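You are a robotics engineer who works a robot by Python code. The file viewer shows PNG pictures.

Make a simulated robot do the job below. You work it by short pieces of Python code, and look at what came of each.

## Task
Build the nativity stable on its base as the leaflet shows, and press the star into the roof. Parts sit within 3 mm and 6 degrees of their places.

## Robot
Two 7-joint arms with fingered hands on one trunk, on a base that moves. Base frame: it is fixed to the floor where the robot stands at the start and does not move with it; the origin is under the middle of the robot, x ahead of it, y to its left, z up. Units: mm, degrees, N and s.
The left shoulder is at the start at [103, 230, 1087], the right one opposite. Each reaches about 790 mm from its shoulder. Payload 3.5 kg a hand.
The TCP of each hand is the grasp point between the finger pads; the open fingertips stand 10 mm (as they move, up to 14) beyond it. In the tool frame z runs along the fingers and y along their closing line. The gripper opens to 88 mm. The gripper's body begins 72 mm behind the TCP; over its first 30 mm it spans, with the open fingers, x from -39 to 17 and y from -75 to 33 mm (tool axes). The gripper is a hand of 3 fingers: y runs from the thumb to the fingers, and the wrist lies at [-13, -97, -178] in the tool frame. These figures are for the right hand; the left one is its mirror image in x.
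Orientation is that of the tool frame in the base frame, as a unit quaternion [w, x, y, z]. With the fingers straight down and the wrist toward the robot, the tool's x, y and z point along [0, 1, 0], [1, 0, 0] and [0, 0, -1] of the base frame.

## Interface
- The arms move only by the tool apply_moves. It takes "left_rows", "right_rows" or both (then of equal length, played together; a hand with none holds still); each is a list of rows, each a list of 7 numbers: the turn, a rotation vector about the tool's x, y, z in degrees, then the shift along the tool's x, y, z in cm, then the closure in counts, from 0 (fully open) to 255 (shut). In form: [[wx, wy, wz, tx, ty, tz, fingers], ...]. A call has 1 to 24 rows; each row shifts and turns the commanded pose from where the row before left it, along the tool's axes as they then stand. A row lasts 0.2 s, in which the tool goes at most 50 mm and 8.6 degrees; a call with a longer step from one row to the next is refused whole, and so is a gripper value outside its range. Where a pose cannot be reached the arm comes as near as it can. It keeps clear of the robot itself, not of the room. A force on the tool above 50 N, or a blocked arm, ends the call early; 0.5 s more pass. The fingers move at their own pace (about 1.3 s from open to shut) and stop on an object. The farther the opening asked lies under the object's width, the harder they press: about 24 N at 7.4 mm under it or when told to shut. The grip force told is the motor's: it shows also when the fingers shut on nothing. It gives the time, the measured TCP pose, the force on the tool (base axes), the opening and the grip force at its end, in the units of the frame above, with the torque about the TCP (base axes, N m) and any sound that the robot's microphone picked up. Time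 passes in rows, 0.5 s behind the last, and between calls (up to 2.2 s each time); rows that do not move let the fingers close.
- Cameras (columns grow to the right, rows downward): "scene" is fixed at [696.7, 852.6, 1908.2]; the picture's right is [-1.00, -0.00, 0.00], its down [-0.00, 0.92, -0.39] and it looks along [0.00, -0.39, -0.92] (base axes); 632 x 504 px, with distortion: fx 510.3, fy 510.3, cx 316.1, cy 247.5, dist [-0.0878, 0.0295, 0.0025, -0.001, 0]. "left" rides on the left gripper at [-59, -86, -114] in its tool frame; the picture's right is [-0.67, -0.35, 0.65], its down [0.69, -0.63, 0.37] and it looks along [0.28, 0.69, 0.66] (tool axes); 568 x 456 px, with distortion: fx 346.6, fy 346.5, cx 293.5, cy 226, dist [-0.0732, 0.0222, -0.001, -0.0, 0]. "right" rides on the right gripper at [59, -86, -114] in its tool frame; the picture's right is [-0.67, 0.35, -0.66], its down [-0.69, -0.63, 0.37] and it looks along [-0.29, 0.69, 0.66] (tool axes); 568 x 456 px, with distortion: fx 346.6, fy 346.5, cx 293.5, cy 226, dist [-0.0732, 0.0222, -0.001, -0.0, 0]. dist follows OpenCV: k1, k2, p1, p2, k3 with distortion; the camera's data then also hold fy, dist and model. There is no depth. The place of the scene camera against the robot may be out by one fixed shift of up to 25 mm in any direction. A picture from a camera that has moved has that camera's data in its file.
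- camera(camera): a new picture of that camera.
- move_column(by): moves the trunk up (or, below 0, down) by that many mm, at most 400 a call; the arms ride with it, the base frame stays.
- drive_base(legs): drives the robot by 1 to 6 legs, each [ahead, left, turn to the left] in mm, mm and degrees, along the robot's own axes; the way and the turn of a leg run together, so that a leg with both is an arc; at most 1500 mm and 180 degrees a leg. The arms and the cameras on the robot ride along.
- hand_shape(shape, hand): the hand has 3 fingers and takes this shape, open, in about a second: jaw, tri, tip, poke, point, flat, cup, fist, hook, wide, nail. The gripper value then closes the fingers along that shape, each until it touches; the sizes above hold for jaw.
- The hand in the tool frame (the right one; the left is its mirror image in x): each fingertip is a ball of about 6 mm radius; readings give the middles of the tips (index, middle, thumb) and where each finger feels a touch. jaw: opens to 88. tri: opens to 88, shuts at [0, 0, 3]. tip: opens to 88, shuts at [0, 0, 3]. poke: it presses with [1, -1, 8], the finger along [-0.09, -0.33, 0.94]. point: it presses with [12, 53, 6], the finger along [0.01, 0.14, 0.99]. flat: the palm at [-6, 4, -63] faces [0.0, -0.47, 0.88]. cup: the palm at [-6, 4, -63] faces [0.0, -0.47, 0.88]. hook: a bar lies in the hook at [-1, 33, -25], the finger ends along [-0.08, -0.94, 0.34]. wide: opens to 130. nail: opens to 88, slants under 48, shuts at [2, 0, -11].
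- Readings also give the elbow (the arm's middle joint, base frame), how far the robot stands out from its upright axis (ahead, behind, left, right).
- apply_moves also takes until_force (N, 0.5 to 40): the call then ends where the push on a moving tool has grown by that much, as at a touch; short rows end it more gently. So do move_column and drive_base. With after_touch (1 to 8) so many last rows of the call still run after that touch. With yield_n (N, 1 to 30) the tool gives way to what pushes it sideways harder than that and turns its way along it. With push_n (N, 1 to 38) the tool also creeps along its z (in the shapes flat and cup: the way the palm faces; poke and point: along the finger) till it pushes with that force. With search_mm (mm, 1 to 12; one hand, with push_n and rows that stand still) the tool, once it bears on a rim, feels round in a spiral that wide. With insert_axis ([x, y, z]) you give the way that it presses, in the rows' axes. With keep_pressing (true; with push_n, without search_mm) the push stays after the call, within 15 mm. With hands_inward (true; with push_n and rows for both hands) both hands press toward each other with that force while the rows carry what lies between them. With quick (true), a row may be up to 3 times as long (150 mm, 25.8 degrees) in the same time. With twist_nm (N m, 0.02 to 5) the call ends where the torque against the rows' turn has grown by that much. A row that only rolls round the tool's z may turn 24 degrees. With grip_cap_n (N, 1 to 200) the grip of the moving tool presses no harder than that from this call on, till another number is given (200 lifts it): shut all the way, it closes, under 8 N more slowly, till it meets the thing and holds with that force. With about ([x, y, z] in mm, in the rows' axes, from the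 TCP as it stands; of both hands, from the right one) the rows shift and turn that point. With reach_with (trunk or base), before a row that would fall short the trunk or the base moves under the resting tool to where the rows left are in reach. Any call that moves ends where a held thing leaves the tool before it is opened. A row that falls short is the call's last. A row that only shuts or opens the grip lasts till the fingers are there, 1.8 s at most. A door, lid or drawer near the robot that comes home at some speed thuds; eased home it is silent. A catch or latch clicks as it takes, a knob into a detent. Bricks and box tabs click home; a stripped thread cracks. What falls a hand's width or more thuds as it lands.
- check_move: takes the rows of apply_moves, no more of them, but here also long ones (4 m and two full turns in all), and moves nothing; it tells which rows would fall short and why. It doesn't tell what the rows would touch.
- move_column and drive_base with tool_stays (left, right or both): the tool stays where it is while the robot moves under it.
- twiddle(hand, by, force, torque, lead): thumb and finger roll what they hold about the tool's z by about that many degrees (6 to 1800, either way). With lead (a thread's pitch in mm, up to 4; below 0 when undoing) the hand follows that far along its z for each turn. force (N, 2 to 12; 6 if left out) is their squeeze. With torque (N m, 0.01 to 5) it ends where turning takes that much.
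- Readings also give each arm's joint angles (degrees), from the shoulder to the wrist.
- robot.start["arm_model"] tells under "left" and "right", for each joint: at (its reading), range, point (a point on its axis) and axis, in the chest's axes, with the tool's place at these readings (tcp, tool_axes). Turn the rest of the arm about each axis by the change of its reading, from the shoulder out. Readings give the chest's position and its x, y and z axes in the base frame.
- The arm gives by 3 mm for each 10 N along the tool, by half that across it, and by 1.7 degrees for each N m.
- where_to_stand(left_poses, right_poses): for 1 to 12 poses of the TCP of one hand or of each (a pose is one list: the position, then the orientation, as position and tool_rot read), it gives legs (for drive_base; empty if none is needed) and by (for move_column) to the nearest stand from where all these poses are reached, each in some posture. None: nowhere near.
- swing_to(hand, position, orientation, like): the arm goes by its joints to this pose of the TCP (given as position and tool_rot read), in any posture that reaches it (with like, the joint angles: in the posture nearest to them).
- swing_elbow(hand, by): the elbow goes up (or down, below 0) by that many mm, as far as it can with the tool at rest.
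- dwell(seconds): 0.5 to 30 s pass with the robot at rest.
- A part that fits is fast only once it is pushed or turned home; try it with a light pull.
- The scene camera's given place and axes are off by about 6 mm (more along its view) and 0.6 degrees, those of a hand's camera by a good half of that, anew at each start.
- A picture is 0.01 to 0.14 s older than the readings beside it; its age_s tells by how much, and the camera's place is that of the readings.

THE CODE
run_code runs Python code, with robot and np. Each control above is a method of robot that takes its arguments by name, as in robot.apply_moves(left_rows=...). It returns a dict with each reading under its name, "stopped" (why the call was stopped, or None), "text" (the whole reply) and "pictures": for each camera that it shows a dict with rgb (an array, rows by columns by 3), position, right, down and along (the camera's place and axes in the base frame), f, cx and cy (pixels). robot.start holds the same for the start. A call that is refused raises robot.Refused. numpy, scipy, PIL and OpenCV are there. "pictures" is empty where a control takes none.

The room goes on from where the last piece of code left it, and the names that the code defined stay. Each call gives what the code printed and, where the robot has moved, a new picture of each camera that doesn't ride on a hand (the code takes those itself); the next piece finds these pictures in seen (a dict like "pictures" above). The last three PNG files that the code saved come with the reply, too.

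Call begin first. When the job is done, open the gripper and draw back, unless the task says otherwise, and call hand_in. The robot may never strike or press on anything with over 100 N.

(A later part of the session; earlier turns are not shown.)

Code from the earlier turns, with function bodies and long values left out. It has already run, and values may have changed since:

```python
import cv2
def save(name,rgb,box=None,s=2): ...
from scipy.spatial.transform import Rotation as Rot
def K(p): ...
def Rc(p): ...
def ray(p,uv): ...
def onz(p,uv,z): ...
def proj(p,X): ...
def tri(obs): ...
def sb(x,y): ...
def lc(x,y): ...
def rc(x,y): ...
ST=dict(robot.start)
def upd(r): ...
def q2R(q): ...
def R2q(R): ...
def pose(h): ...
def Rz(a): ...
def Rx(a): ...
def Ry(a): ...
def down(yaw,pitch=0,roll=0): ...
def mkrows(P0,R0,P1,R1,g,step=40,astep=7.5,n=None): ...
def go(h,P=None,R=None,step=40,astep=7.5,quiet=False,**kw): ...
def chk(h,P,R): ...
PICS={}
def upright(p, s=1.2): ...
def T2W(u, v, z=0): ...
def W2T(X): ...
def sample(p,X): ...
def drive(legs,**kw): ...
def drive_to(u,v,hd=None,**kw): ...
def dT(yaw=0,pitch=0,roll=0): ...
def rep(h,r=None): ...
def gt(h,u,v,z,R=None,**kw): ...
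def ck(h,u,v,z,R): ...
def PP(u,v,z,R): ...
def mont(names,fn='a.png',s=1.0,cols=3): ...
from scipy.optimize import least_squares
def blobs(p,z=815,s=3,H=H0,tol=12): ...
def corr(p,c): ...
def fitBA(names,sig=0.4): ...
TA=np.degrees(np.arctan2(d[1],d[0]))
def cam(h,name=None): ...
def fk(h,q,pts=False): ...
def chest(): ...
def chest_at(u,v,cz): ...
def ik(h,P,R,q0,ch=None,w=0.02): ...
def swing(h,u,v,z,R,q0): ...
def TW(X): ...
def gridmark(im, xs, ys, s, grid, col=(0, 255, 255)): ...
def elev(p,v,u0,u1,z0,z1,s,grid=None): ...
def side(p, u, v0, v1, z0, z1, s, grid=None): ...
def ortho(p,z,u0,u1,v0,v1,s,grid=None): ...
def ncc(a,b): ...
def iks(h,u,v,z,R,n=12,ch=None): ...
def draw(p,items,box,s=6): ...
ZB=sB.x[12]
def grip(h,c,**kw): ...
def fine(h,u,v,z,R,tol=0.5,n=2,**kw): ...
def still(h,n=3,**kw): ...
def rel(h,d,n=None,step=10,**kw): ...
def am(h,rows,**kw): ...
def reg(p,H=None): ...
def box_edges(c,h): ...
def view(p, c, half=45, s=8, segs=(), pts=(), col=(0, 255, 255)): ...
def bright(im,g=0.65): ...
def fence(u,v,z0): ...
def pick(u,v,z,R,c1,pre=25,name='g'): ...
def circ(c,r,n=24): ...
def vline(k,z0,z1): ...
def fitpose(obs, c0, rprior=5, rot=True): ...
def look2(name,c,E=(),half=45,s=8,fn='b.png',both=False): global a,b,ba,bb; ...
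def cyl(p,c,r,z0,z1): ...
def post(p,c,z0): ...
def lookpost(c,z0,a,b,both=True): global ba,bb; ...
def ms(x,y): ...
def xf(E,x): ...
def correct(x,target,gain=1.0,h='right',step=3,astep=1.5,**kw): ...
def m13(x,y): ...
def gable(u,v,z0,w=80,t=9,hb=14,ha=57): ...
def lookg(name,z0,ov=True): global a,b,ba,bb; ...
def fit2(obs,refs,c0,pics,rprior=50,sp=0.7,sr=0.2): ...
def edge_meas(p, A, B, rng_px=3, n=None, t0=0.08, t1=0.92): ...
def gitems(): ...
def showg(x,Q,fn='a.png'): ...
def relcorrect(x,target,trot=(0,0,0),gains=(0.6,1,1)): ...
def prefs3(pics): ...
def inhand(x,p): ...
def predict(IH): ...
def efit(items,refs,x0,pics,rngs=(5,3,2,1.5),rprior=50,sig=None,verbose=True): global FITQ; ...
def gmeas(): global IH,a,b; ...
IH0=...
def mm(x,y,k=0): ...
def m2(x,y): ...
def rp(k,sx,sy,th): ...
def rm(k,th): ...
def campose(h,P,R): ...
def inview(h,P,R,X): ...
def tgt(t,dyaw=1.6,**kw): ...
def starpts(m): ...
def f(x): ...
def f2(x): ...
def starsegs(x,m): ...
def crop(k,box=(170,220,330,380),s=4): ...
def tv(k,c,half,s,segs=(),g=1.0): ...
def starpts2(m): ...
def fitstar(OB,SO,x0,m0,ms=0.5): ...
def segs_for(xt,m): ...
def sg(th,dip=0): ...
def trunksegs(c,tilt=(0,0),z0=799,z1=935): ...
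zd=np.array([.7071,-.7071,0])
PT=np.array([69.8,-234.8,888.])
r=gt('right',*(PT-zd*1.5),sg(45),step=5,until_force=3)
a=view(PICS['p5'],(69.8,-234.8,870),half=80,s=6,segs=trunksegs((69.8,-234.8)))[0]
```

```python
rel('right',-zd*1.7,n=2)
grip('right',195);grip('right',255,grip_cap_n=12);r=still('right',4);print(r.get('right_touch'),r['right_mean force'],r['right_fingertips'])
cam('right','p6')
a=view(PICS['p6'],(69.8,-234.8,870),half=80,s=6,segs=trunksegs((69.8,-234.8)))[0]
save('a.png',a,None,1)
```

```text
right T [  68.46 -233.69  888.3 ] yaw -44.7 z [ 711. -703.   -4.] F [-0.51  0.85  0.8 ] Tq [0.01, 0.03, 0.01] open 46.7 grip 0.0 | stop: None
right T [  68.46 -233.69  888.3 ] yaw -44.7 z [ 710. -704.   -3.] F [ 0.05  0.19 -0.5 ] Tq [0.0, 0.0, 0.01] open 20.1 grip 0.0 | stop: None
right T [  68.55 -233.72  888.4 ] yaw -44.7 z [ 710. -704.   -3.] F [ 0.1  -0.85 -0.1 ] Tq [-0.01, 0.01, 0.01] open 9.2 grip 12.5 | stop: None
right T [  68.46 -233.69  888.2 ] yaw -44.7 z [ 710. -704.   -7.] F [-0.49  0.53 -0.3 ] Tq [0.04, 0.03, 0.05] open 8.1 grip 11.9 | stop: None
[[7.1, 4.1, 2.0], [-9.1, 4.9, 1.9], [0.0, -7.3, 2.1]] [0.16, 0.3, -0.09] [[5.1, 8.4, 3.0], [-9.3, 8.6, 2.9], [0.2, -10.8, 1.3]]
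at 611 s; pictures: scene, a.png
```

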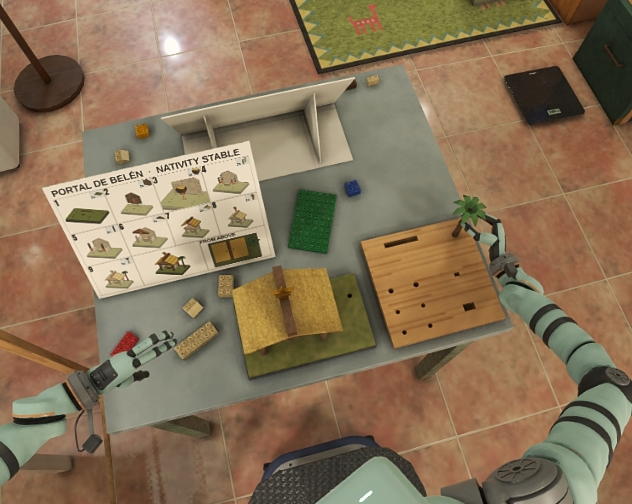

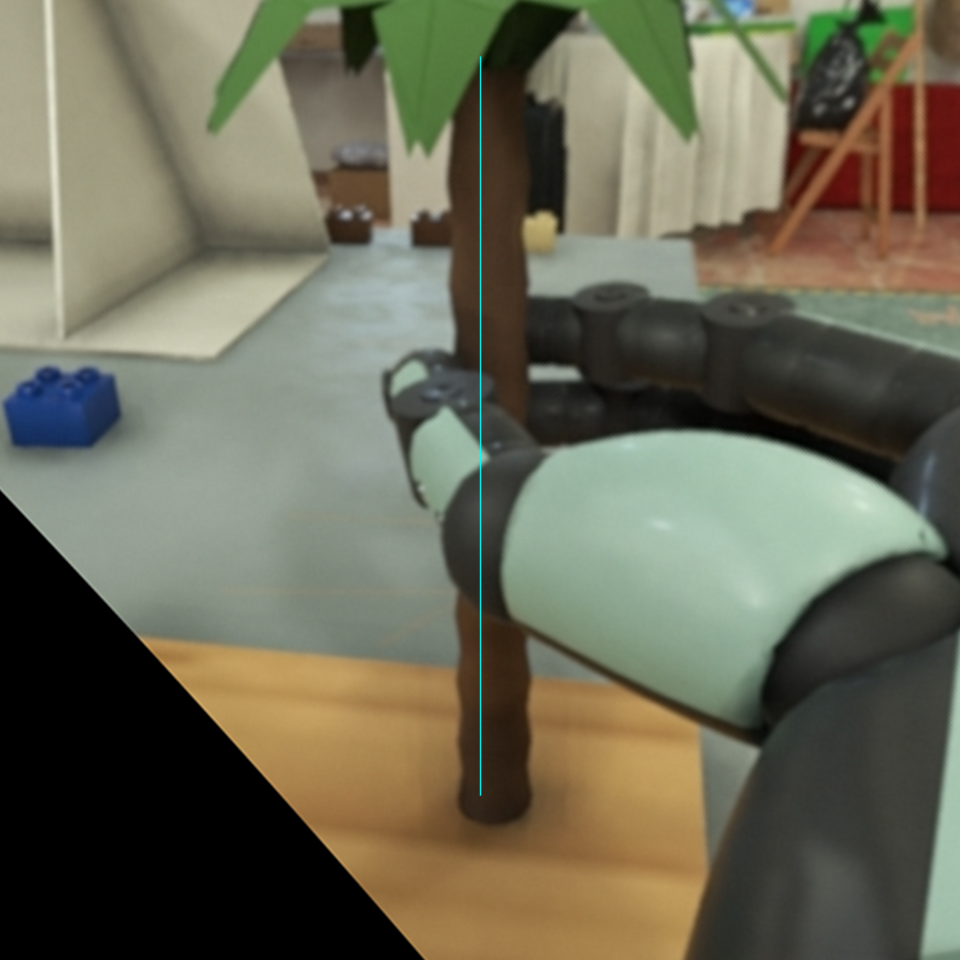

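```python
PICKZ=W2T(pose('right')[0]);print(PICKZ)
r=rel('right',[0,0,30],step=2.5,until_force=5)
r=still('right',4);print(r.get('right_touch'),r['right_mean force'],r['right_fingertips'])
cam('right','p7')
mont([PICS[k]['rgb'][130:456,130:480] for k in ['p6','p7']],'a.png',2.2,cols=2)
```

```text
[  68.46 -233.69  888.2 ]
right T [  68.56 -234.13  916.8 ] yaw -44.7 z [ 711. -703.   -6.] F [0.22 0.87 0.  ] Tq [-0.01, -0.01, 0.03] open 8.7 grip 12.4 | stop: None
right T [  68.43 -234.2   916.7 ] yaw -44.7 z [ 711. -703.   -6.] F [ 0.53 -0.34  0.  ] Tq [0.02, 0.0, -0.03] open 8.6 grip 12.2 | stop: None
[[3.7, 4.2, 2.1], [-8.7, 3.9, 0.7], [1.4, -7.6, 1.3]] [0.12, -0.12, -0.16] [[4.1, 7.2, 2.8], [-8.6, 8.1, 2.9], [0.8, -11.8, 2.1]]
at 615 s; pictures: scene, a.png
```

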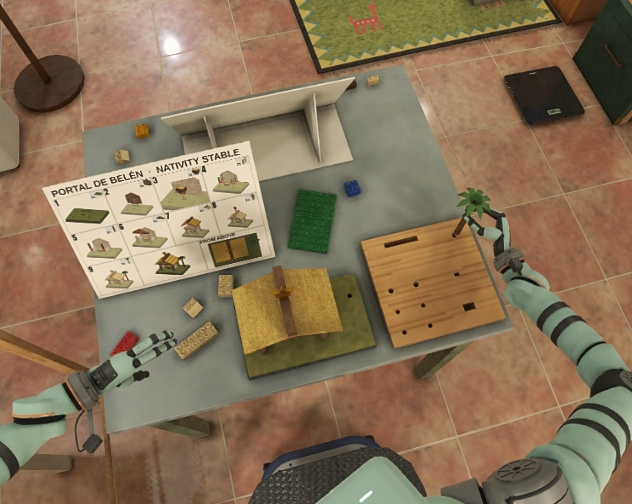

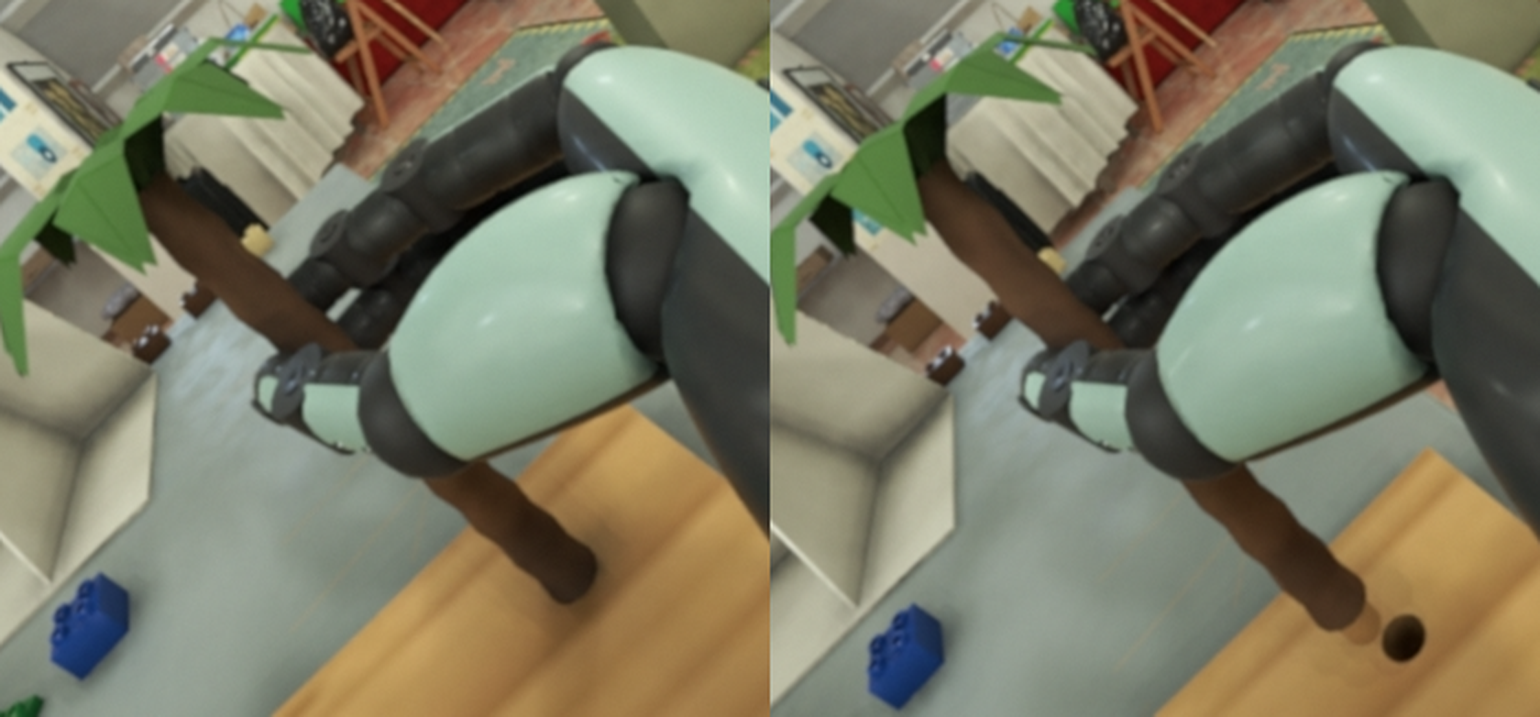

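```python
gt('right',90,-200,955,sg(48),step=15)
ck('right',310,-70,960,sg(90))
gt('right',310,-70,960,sg(90),step=15,astep=3)
print(ST['right_joint angles'])
gt('left',680,-20,960,dT(-50,52),step=25)
ck('left',625,-15,945,dT(-50,55))
gt('left',625,-15,945,dT(-50,55),step=20);still('left')
r=still('right',4);print(r.get('right_touch'),r['right_fingertips'])
cam('left','q0l');cam('right','q0r')
print(W2T(PICS['q0l']['position']),W2T(PICS['q0r']['position']))
mont([view(PICS[k],(311,-70,935),half=95,s=5)[0][:,175:775] for k in ['q0l','q0r']],'a.png',1,cols=2)
```

```text
right T [  90.01 -197.82  954.8 ] yaw -42.2 z [ 741. -671.    4.] F [ 0.51 -0.44 -0.1 ] Tq [0.01, -0.01, -0.02] open 7.9 grip 12.1 | stop: None
every row is in reach
right fingertips at the last pose, as now bent (base frame): [[577.0, 566.0, 964.0], [577.0, 566.0, 951.0], [572.0, 584.0, 961.0]]
right T [310.98 -72.54 960.9 ] yaw -0.2 z [1000.   -3.    1.] F [-0.1   0.44  0.5 ] Tq [-0.01, -0.02, 0.01] open 7.8 grip 12.3 | stop: None
[24.0, 75.1, -57.1, 109.9, 35.3, 35.7, 94.9]
left T [680.53 -20.41 960.1 ] yaw -50.1 z [-605. -502. -618.] F [0.51 0.39 0.7 ] Tq [0.02, 0.0, -0.01] open 87.8 grip 0.1 | stop: None
every row is in reach
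left fingertips at the last pose, as now bent (base frame): [[844.0, 684.0, 984.0], [854.0, 674.0, 984.0], [882.0, 727.0, 903.0]]
left T [625.76 -15.29 946.  ] yaw -49.6 z [-625. -526. -577.] F [ 0.22 -0.78  0.1 ] Tq [0.02, -0.01, -0.03] open 87.8 grip 0.1 | stop: None
left T [625.63 -15.37 945.5 ] yaw -49.7 z [-627. -524. -576.] F [-0.    1.24  0.4 ] Tq [0.01, -0.03, -0.02] open 87.8 grip 0.1 | stop: None
right T [308.36 -71.07 960.2 ] yaw -0.2 z [1000.   -3.    1.] F [ 0.27 -0.58  0.1 ] Tq [-0.01, 0.01, -0.01] open 7.7 grip 11.8 | stop: None
[[4.3, 4.4, 2.1], [-9.0, 4.7, 2.8], [0.4, -6.9, 1.7]] [[5.0, 8.3, 3.0], [-8.8, 9.5, 2.5], [0.1, -11.1, 2.9]]
[697.38 116.05 942.24] [ 194.3    15.01 1017.23]
at 624 s; pictures: scene, a.png
```

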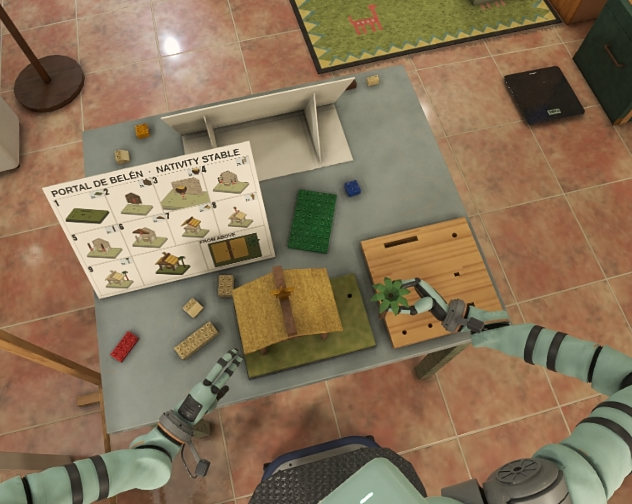

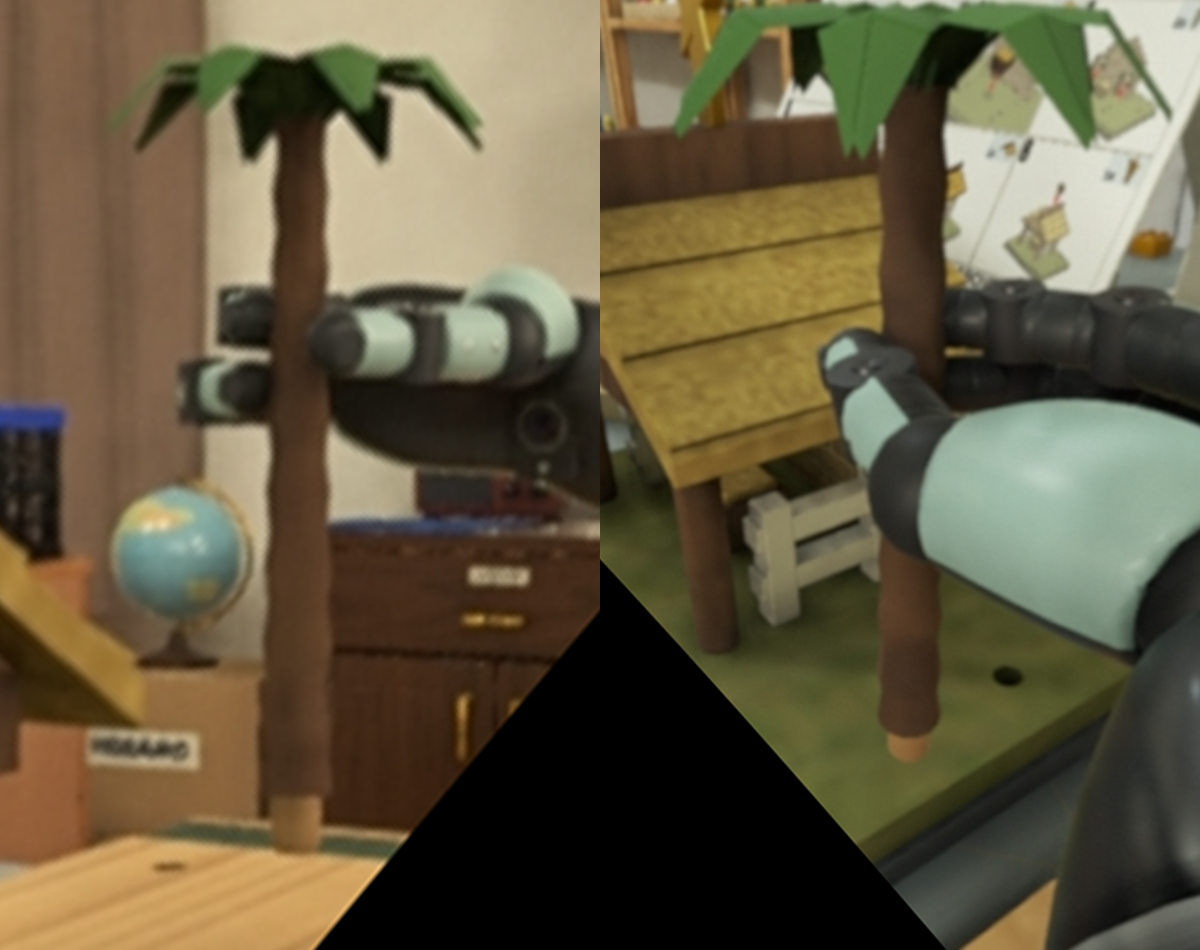

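```python
def axisfit(obs,x0):
    # obs: (pic, pixel) lying on the trunk's axis; x = peg-end u,v (z given), rot u, rot v
    z0=x0[2]
    def f(x):
        a=Rot.from_rotvec([x[2],x[3],0],degrees=True).apply([0,0,1.]);P0=np.array([x[0],x[1],z0]);out=[]
        for p,uv in obs:
            A=proj(p,T2W(*P0))[0];B=proj(p,T2W(*(P0+a*60)))[0];C=proj(p,T2W(*(P0+a*130)))[0]
            if np.linalg.norm(uv-A)>np.linalg.norm(uv-C): A=C
            d=(B-A)/np.linalg.norm(B-A);out.append(d[0]*(uv-A)[1]-d[1]*(uv-A)[0])
        return np.array(out)*(1)
    s=least_squares(f,[x0[0],x0[1],0,0]);print(s.x,s.fun);return np.array([s.x[0],s.x[1],z0,s.x[2],s.x[3],0])
bl=view(PICS['q0l'],(311,-70,935),half=95,s=5)[1];br=view(PICS['q0r'],(311,-70,935),half=95,s=5)[1]
obs=[(PICS['q0l'],bl(x+175,y)) for x,y in [(301.5,130),(300.5,270),(299.5,480),(298,600),(296.5,790),(297,845)]]+[(PICS['q0r'],br(x+175,y)) for x,y in [(315,100),(313,200),(312.5,290),(311,600),(309,715),(308,745)]]
xp=axisfit(obs,(310,-70,859.6))
IH=inhand(xp,PICS['q0r']);print(IH[0])
print('hole in q0r',proj(PICS['q0r'],T2W(353.7,-148.65,ZB)),br(1007-600+175,676))
correct(predict(IH),(340,-140,845),step=10)
correct(predict(IH),(353.7,-148.65,820),step=4,until_force=3)
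r=still('right',4);print(predict(IH),r['right_fingertips'])
cam('right','q1r');cam('left','q1l')
def pegsegs(x):
    a=Rot.from_rotvec(x[3:],degrees=True).as_matrix();t=np.radians(np.arange(0,361,15));sg_=[]
    for rad,h in ((4.7,0),(7,11)):
        P=[x[:3]+a@[rad*np.cos(k),rad*np.sin(k),h] for k in t];sg_+=list(zip(P,P[1:]))
    P=[np.array([353.7+5*np.cos(k),-148.65+5*np.sin(k),ZB]) for k in t];return sg_+list(zip(P,P[1:]))
a=tv('q1r',(353.7,-148.65,820),25,14,g=0.7);b=tv('q1r',(353.7,-148.65,820),25,14,segs=pegsegs(predict(IH)),g=0.7)
mont([a,b],'a.png',1,cols=2)
save('b.png',view(PICS['q1l'],(353.7,-148.65,890),half=95,s=5)[0],None,1)
```

```text
[309.46 -71.47  -0.21  -0.43] [ 0.09 -0.05 -0.14 -0.05 -0.1   0.05 -0.37  0.3   0.29  0.43  0.05 -0.25]
[-100.6     0.82    1.05]
hole in q0r [[404.29 346.54]] [405.19 346.96]
to [ 339.65 -139.97  945.61]
right T [ 340.85 -141.23  947.  ] yaw -0.0 z [1000.   -0.   -5.] F [-0.05 -0.61  0.1 ] Tq [0.01, 0.0, 0.03] open 7.1 grip 12.3 | stop: None
to [ 353.35 -148.62  920.61]
right T [ 353.4 -146.3  921.3] yaw -0.0 z [1000.   -0.   -5.] F [-0.12 -0.49  0.  ] Tq [-0.01, -0.02, -0.02] open 7.3 grip 11.9 | stop: None
right T [ 353.4 -146.3  921.3] yaw -0.0 z [1000.   -0.   -5.] F [ 0.46  0.2  -0.9 ] Tq [0.04, -0.04, 0.04] open 7.5 grip 12.4 | stop: None
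[ 353.98 -146.34  820.69   -0.01   -0.13    0.16] [[4.5, 7.3, 3.3], [-9.2, 9.6, 3.2], [-0.2, -10.9, 2.3]]
at 629 s; pictures: scene, a.png, b.png
```

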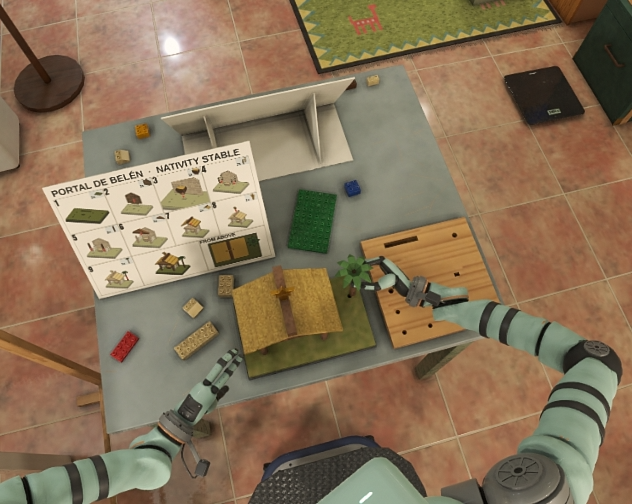

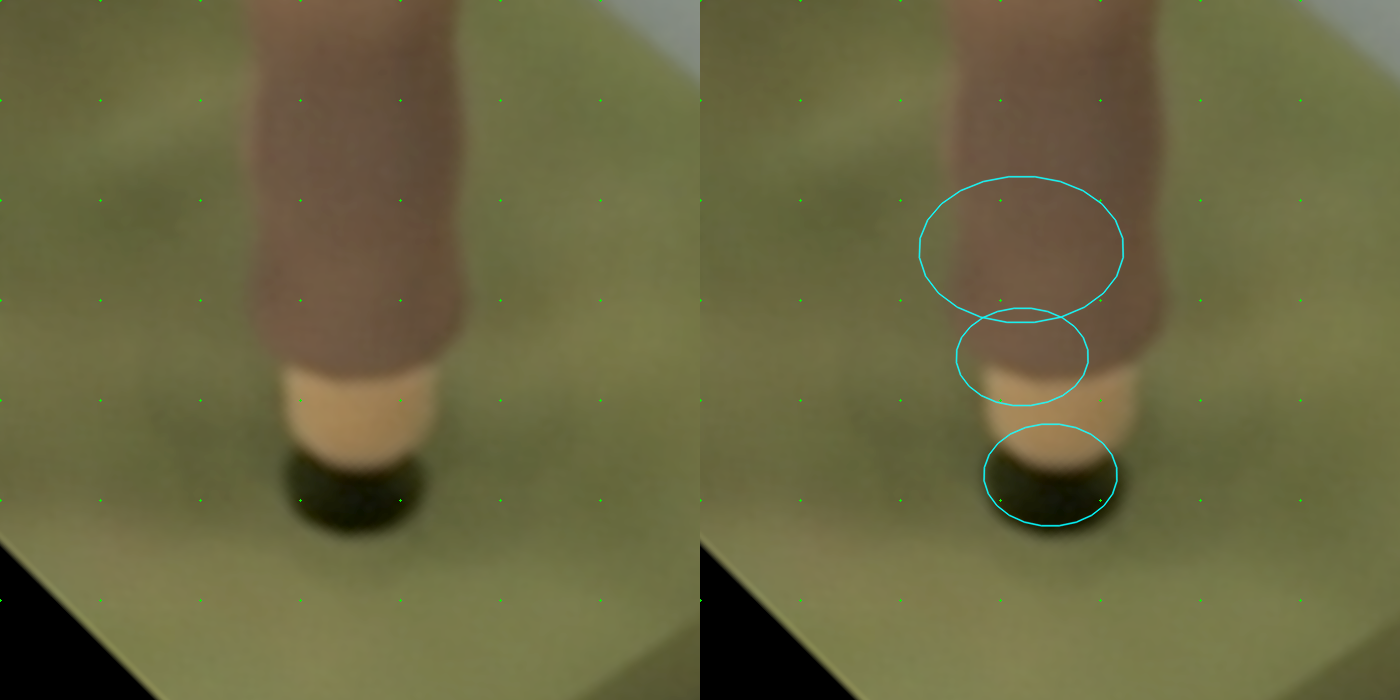

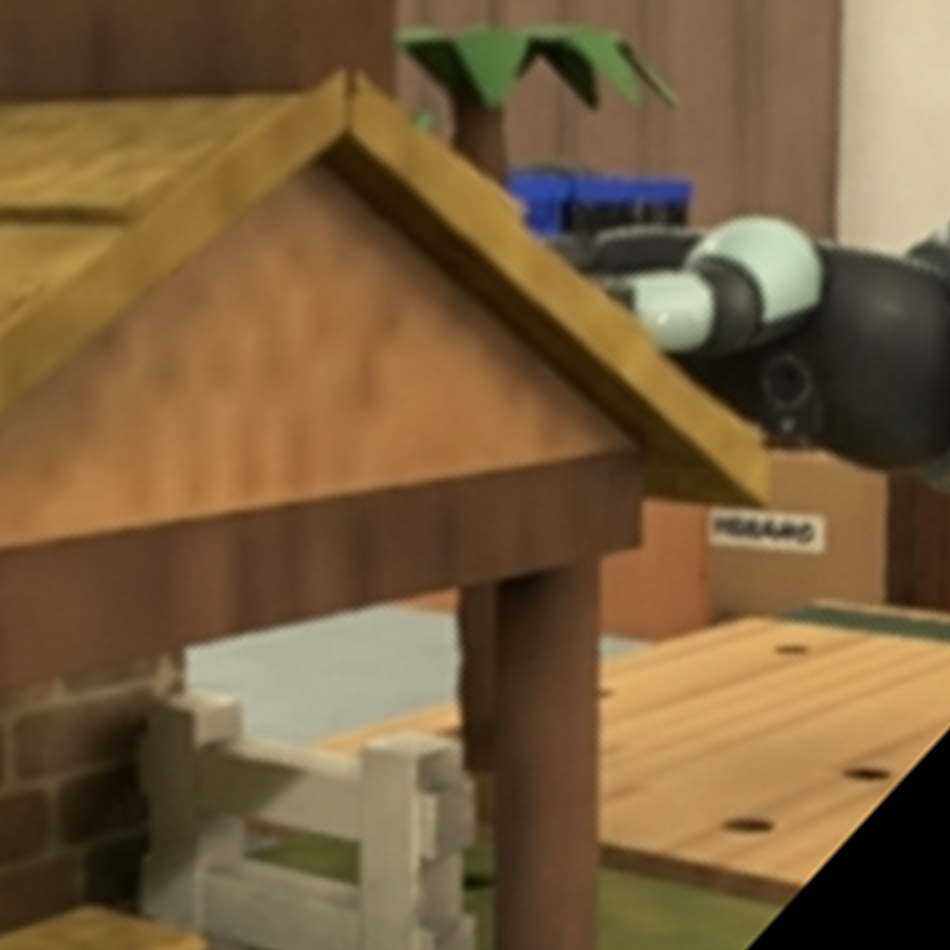

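```python
q0=np.array(ST['left_joint angles']);res=[]
C=(690,78,1020)
for yaw in range(-75,-19,15):
  for pitch in range(10,61,10):
    for roll in (-20,0,20):
        R=dT(yaw,pitch,roll);P=T2W(*C)-R@np.array([-59,-86,-114.])
        px=np.array([inview('left',P,R,X) for X in [(353.7,-148.65,806),(353.7,-148.65,960)]])
        if px[:,0].min()<40 or px[:,0].max()>520 or px[:,1].min()<30 or px[:,1].max()>420: continue
        if np.any((px[:,0]<350)&(px[:,1]>130)): continue
        q,e,m=ik('left',P,R,q0)
        if e<1: res.append((round(m),yaw,pitch,roll,np.round(W2T(P)),np.round(q),np.round(px.ravel())))
for r_ in sorted(res,key=lambda r:-r[0])[:14]: print(r_)
print(q0)
```

```text
(15, -45, 20, -20, array([614., -22., 930.]), array([  83.,   76., -112.,  129.,  122.,   14.,  -33.]), array([364., 200., 309.,  88.]))
(15, -45, 40, -20, array([597., -38., 978.]), array([ 43.,  76., -67., 129.,  89.,   9., -14.]), array([436., 309., 372., 198.]))
(15, -45, 50, -20, array([ 594.,  -42., 1004.]), array([ 44.,  77., -70., 129.,  71.,  22.,  -6.]), array([481., 372., 405., 251.]))
(12, -60, 20, 0, array([616., -33., 942.]), array([  98.,   73., -124.,  132.,  135.,   21.,  -62.]), array([368., 188., 278., 104.]))
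(12, -60, 40, 0, array([599., -43., 988.]), array([ 62.,  80., -86., 132., 106.,  18., -44.]), array([462., 284., 369., 193.]))
(12, -60, 50, 0, array([ 596.,  -44., 1013.]), array([ 46.,  78., -69., 132.,  84.,  19., -27.]), array([519., 342., 414., 238.]))
(11, -30, 20, -20, array([642., -38., 930.]), array([  85.,   78., -117.,  133.,  135.,   30.,  -47.]), array([448., 165., 403.,  35.]))
(11, -30, 30, -20, array([635., -50., 953.]), array([  72.,   81., -104.,  133.,  123.,   32.,  -46.]), array([484., 218., 431.,  94.]))
(8, -75, 40, 20, array([ 597.,  -45., 1009.]), array([ 68.,  81., -91., 136., 110.,  24., -64.]), array([507., 270., 385., 203.]))
(8, -45, 30, 0, array([639., -57., 964.]), array([  85.,   80., -113.,  136.,  132.,   36.,  -69.]), array([486., 173., 395.,  74.]))
(5, -60, 20, 20, array([641., -59., 968.]), array([ 102.,   74., -127.,  139.,  146.,   43.,  -95.]), array([438., 111., 319.,  52.]))
(4, -60, 30, 20, array([635., -63., 988.]), array([  89.,   80., -115.,  140.,  134.,   42.,  -89.]), array([501., 147., 379.,  83.]))
[  55.6   76.3 -103.2  130.2   74.4   56.8  -50.2]
at 629 s; pictures: none, as the robot has not moved
```

```python
RL=dT(-47,45,-20);PL=W2T(T2W(700,82,1025)-RL@np.array([-59,-86,-114.]));print(PL)
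gt('left',630,-15,1000,dT(-50,55),step=20)
ck('left',*PL,RL)
gt('left',*PL,RL,step=15,astep=4);still('left')
r=still('right',3);print(predict(IH),r['right_fingertips'])
cam('right','q2r');cam('left','q2l');print(W2T(PICS['q2l']['position']))
a=tv('q2r',(353.7,-148.65,820),25,14,g=0.7);b=tv('q2l',(353.7,-148.65,820),25,14,g=0.7)
mont([a,b],'a.png',1,cols=2)
mont([tv(k,(353.7,-148.65,900),100,4.5,g=0.8)[:,150:750] for k in ('q2r','q2l')],'b.png',1,cols=2)
```

```text
[600.91 -32.9  995.79]
left T [630.48 -12.86 999.  ] yaw -49.9 z [-628. -528. -572.] F [-0.58 -0.27 -1.  ] Tq [0.01, -0.01, 0.01] open 87.8 grip 0.0 | stop: None
every row is in reach
left fingertips at the last pose, as now bent (base frame): [[822.0, 653.0, 1031.0], [830.0, 642.0, 1027.0], [864.0, 709.0, 960.0]]
left T [600.53 -33.57 997.4 ] yaw -46.9 z [-723. -203. -661.] F [ 0.15 -0.65 -0.1 ] Tq [-0.01, -0.03, -0.03] open 87.8 grip 0.1 | stop: None
left T [600.79 -33.74 997.  ] yaw -47.1 z [-721. -202. -663.] F [-0.17 -0.68  0.5 ] Tq [-0.02, 0.03, 0.03] open 87.8 grip 0.1 | stop: None
right T [ 353.4 -146.3  921.3] yaw -0.0 z [1000.   -0.   -5.] F [-0.36 -0.22 -0.4 ] Tq [-0.01, -0.01, 0.04] open 8.3 grip 12.0 | stop: None
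[ 353.98 -146.34  820.69   -0.01   -0.13    0.16] [[4.3, 8.2, 2.8], [-9.2, 9.6, 3.2], [-0.1, -11.2, 1.4]]
[ 697.98   75.64 1025.28]
at 634 s; pictures: scene, a.png, b.png
```

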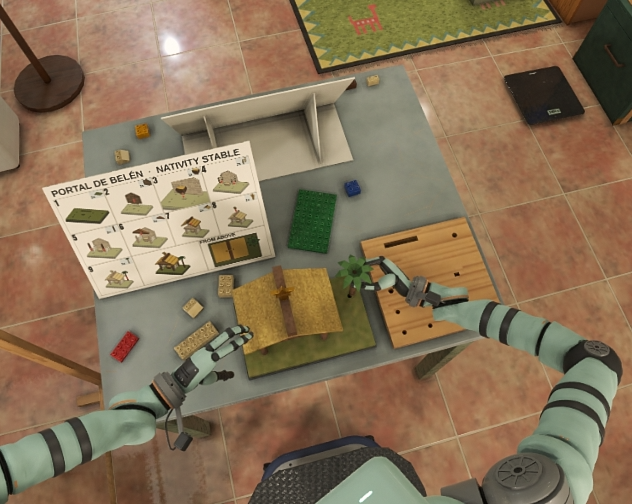

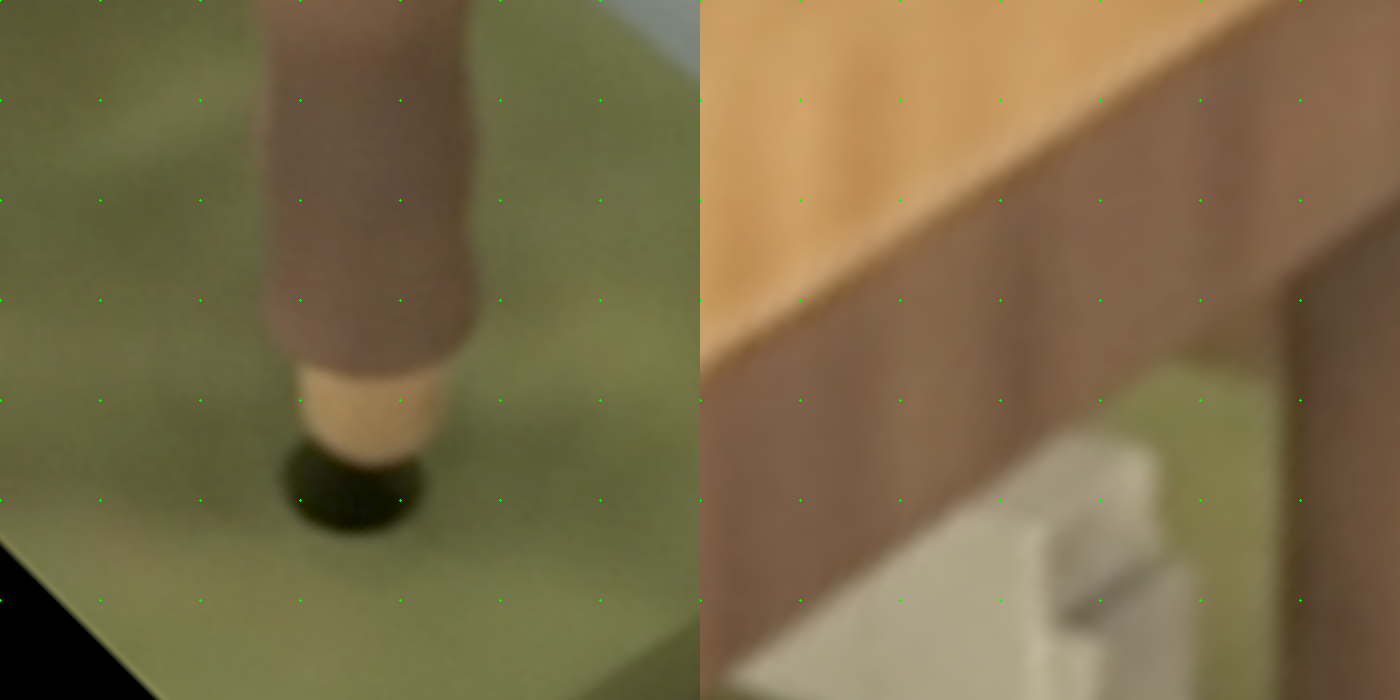

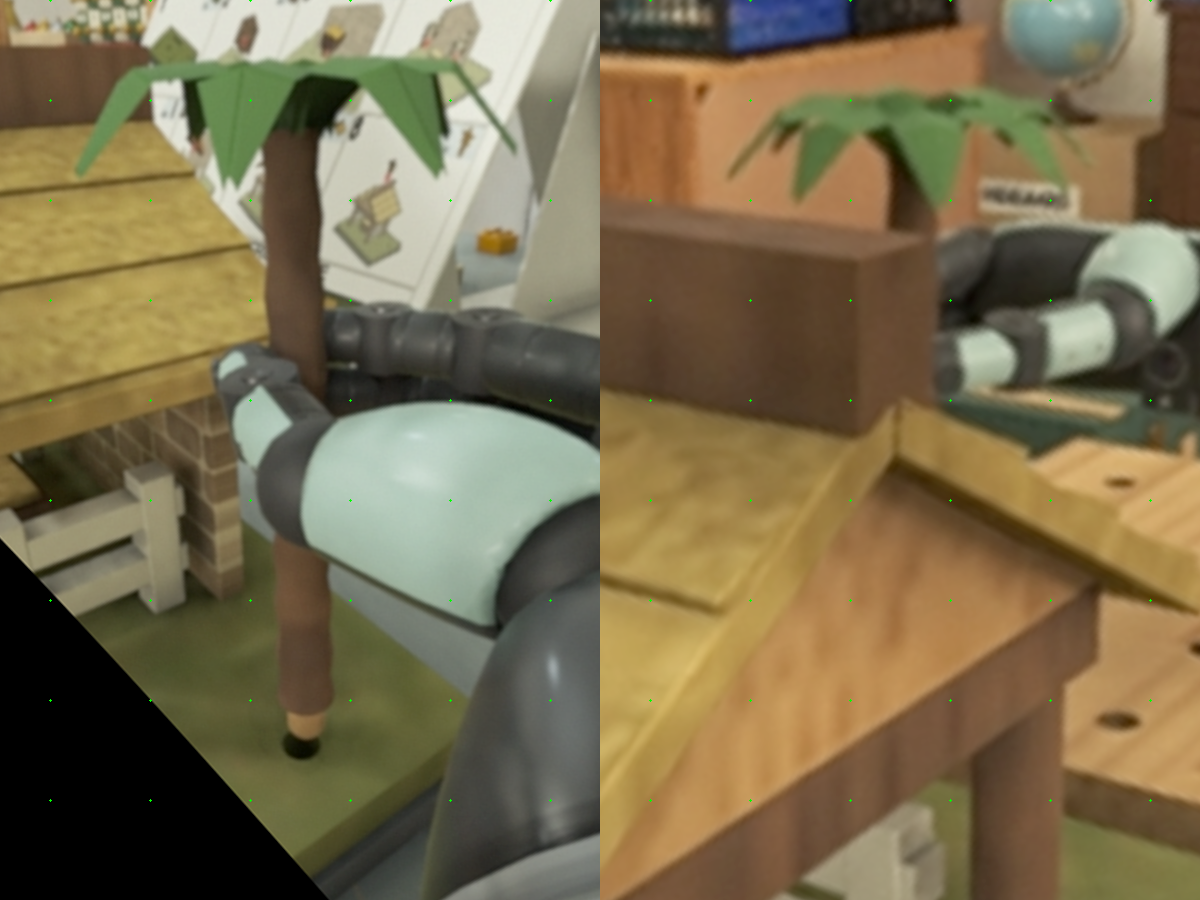

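```python
gt('left',680,-15,1010,dT(-50,50),step=20)
def pegtrack(k,ref='q0r',box=None):
    p0=PICS[ref];p=PICS[k]
    c=proj(p0,T2W(*(xp[:3]+[0,0,10])))[0];S=6
    def feat(pp):
        im=pp['rgb'].astype(np.float32);g=(im[...,0]-im[...,1])/(im.sum(2)+30)
        return cv2.resize(g,None,fx=S,fy=S,interpolation=cv2.INTER_CUBIC)
    a=feat(p0);b=feat(p);x,y=(c*S).astype(int);h=15*S;w=34*S
    T=a[y-h:y+h,x-h:x+h];I=b[y-w:y+w,x-w:x+w]
    m=cv2.matchTemplate(I,T,cv2.TM_CCOEFF_NORMED);_,sc,_,loc=cv2.minMaxLoc(m)
    d=(np.array(loc)-(w-h))/S
    # back to table: point 10 mm above the peg's end, height tied to the hand
    z=W2T(p['tcp'])[2]-100.6+10
    s=least_squares(lambda q:proj(p,T2W(q[0],q[1],z))[0]-(c+d),W2T(p['tcp'])[:2]);return np.r_[s.x,z],d,sc
P10,d,sc=pegtrack('q2r');print(P10,d,sc)
def palmpose(k):
    P10,d,sc=pegtrack(k);p=PICS[k];Rt=Rz(-TA)@p['R']
    gripl=IH0[0]+IH0[1]@[0,0,100.6];Gp=W2T(p['tcp'])+Rt@gripl
    a=(Gp-P10)/np.linalg.norm(Gp-P10);x=np.r_[P10-10*a,-np.degrees(a[1]),np.degrees(a[0]),0];print(k,'palm',x,'match %.2f'%sc);return x
IH0=IH
x2=palmpose('q2r')
mont([tv('q0r',xp[:3],25,14,segs=pegsegs(xp),g=0.7),tv('q2r',(353.7,-148.65,820),25,14,segs=pegsegs(x2),g=0.7)],'a.png',1,cols=2)
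```

```text
left T [ 680.98  -14.44 1008.9 ] yaw -49.8 z [-585. -496. -641.] F [0.44 0.1  0.2 ] Tq [0.0, 0.0, -0.02] open 87.8 grip 0.1 | stop: None
[ 348.42 -146.43  830.7 ] [ 6.33 -1.83] 0.9854657053947449
q2r palm [ 347.83 -146.44  820.72   -0.06    3.37    0.  ] match 0.99
at 635 s; pictures: scene, a.png
```

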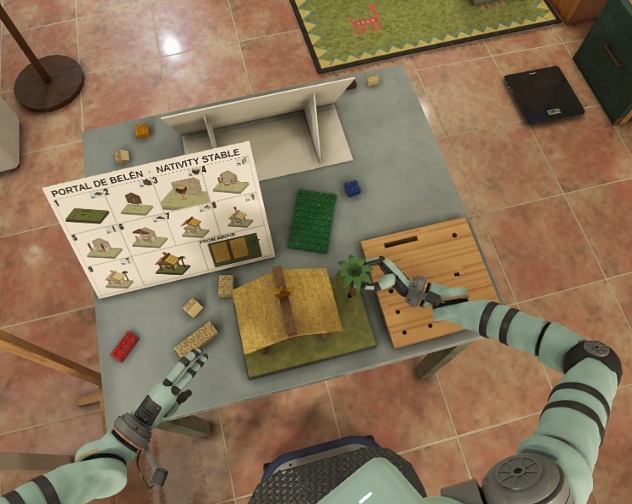

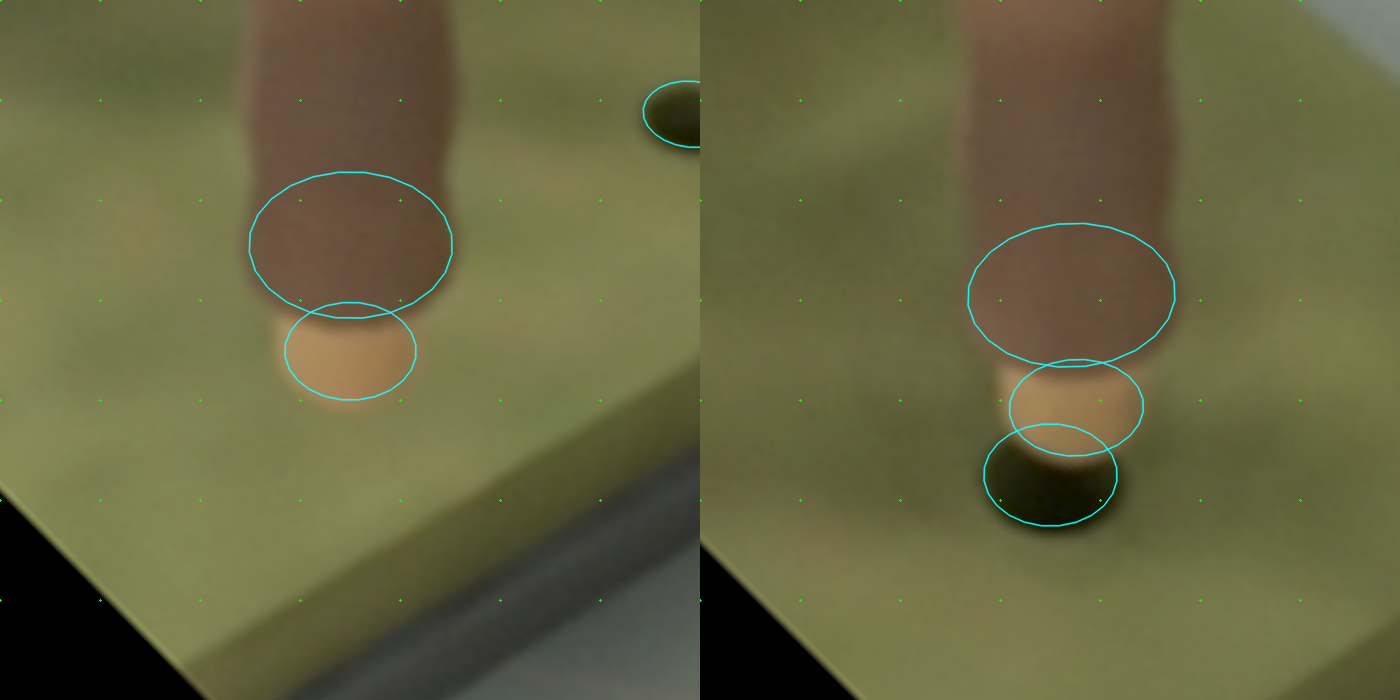

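```python
HP=np.array([353.3,-148.6])
for i,zt in enumerate([816,811]):
    cam('right','qq');x=palmpose('qq')
    correct(x,(*HP,zt),step=2,astep=1,until_force=3);r=still('right',2);print(r['right_fingertips'])
cam('right','q3r');x=palmpose('q3r')
mont([tv('q3r',(353.7,-148.65,815),20,17,g=0.7),tv('q3r',(353.7,-148.65,815),20,17,segs=pegsegs(x),g=0.7)],'a.png',1,cols=2)
```

```text
qq palm [ 347.75 -146.5   820.62    0.04    3.5     0.  ] match 0.98
to [ 352.96 -148.57  916.75]
right T [ 354.19 -150.2   915.9 ] yaw 0.0 z [999.  -0.  51.] F [-0.32  0.39 -1.  ] Tq [0.0, -0.03, -0.01] open 8.3 grip 12.2 | stop: None
right T [ 354.24 -150.    915.9 ] yaw 0.0 z [999.  -0.  51.] F [-0.12 -0.49  0.2 ] Tq [0.02, -0.01, 0.04] open 8.3 grip 12.2 | stop: None
[[4.3, 8.2, 2.8], [-9.2, 9.6, 3.2], [-0.1, -11.2, 1.4]]
qq palm [ 353.18 -148.64  815.3     0.79    0.8     0.  ] match 0.98
to [ 352.95 -148.57  911.61]
right T [ 353.43 -147.85  911.2 ] yaw -0.0 z [998.   0.  63.] F [0.34 0.12 0.8 ] Tq [0.01, 0.01, -0.01] open 8.3 grip 12.5 | stop: None
right T [ 353.53 -147.87  911.2 ] yaw -0.0 z [998.   0.  63.] F [ 0.29 -0.07  0.1 ] Tq [-0.03, -0.02, 0.0] open 8.3 grip 11.9 | stop: None
[[4.3, 8.2, 2.8], [-9.2, 9.6, 3.2], [-0.1, -11.2, 1.4]]
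q3r palm [ 354.02 -148.66  810.6    -0.43   -0.08    0.  ] match 0.98
at 638 s; pictures: scene, a.png
```

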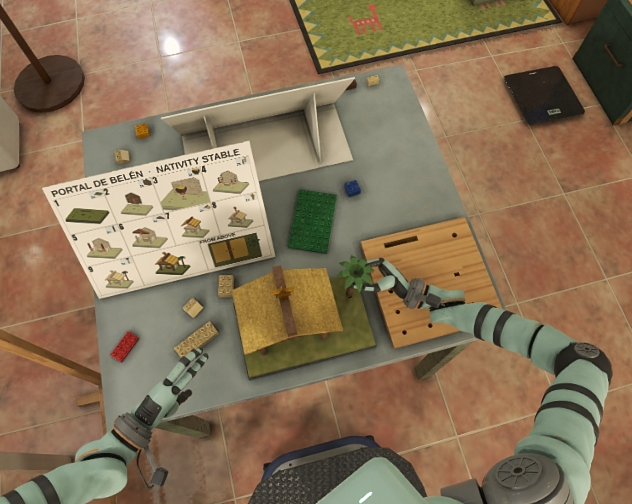

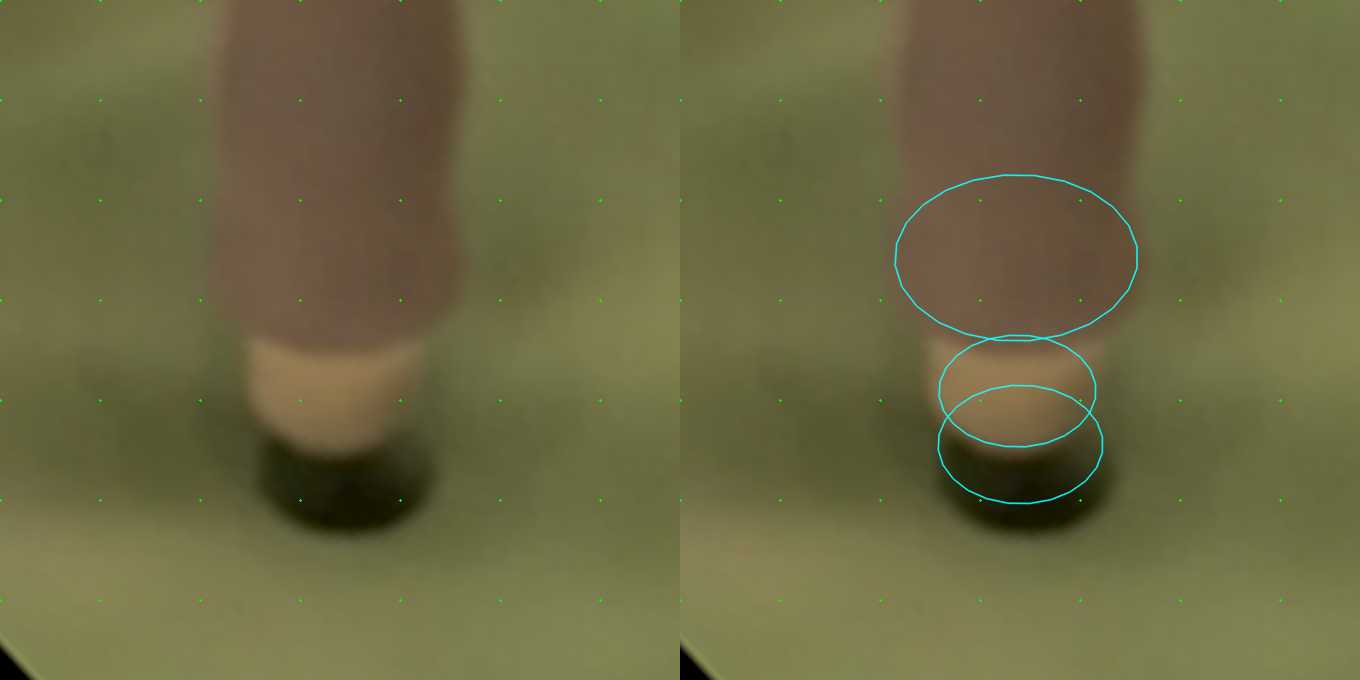

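```python
r=rel('right',[-1.3,0.2,-2.5],n=4,until_force=3);r=still('right',2);print(r['right_fingertips'],r['right_mean force'])
cam('right','q4r');x=palmpose('q4r')
mont([tv('q4r',(353.7,-148.65,815),20,17,g=0.7),tv('q4r',(353.7,-148.65,815),20,17,segs=pegsegs(x),g=0.7)],'a.png',1,cols=2)
```

```text
right T [ 352.07 -147.1   907.9 ] yaw -0.0 z [998.   0.  63.] F [ 0.19 -0.05 -0.6 ] Tq [0.01, -0.02, -0.01] open 8.3 grip 12.3 | stop: None
right T [ 352.07 -147.1   907.8 ] yaw -0.0 z [998.   0.  63.] F [0.24 0.15 0.3 ] Tq [0.02, 0.03, 0.03] open 8.3 grip 11.9 | stop: None
[[4.3, 8.2, 2.8], [-9.2, 9.6, 3.2], [-0.1, -11.2, 1.4]] [0.08, 0.18, -0.2]
q4r palm [ 354.54 -148.29  807.2    -0.66   -1.21    0.  ] match 0.97
at 640 s; pictures: scene, a.png
```

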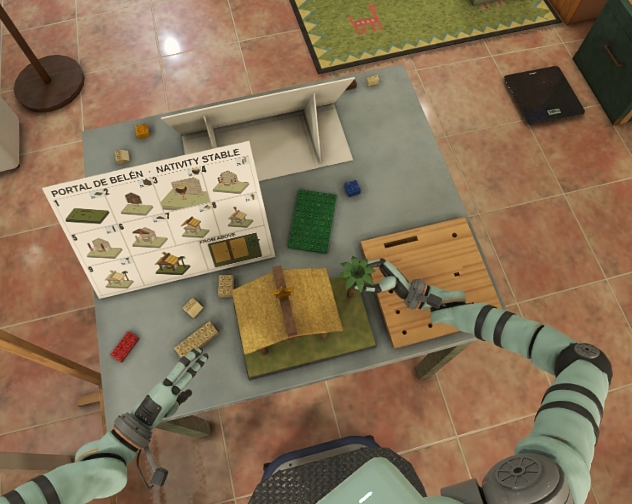

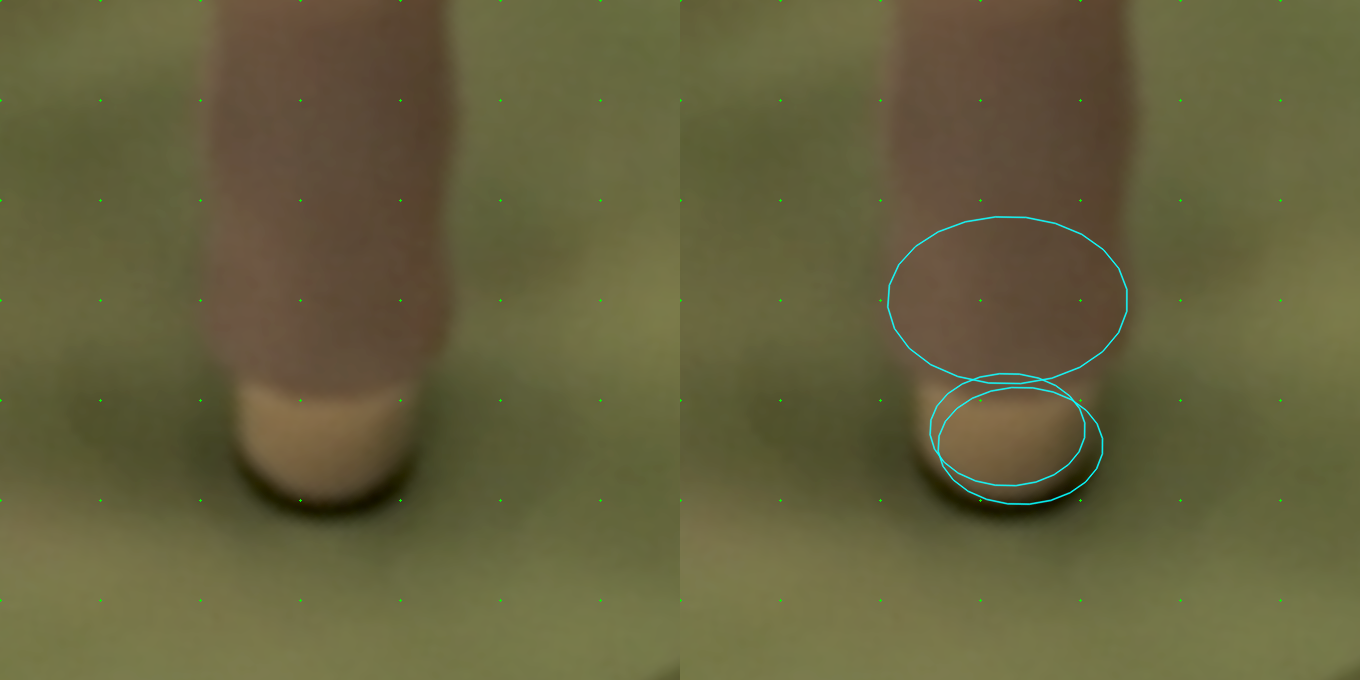

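```python
r=rel('right',[0,0,-13],step=0.7,until_force=4);r=still('right',3);print(r['right_fingertips'],r['right_mean force'])
cam('right','q5r')
mont([tv('q5r',(353.7,-148.65,815),20,17,g=0.7),tv('q5r',(353.7,-148.65,880),85,4,g=0.7)],'a.png',1,cols=2)
```

```text
> stopped in row 7 (right hand): the force on the tool changed by as much as was asked; the commanded pose now lies on the row's line, as far along as the tool got
right T [ 350.96 -147.44  907.7 ] yaw -0.0 z [998.   0.  63.] F [-0.58 -0.68  0.4 ] Tq [-0.04, 0.03, 0.0] open 8.3 grip 12.1 | stop: stopped in row 7 (right hand): the force on the tool changed by as much as was asked; the commanded pose now lies on the row's line, as far along as the tool got
right T [ 350.59 -147.25  907.4 ] yaw -0.0 z [998.   0.  63.] F [ 0.1  -0.44  2.1 ] Tq [-0.02, 0.03, 0.02] open 7.6 grip 12.0 | stop: None
[[5.6, 7.8, 2.8], [-10.0, 10.0, 2.8], [-0.5, -10.5, 2.0]] [0.07, 0.19, 1.58]
at 643 s; pictures: scene, a.png
```

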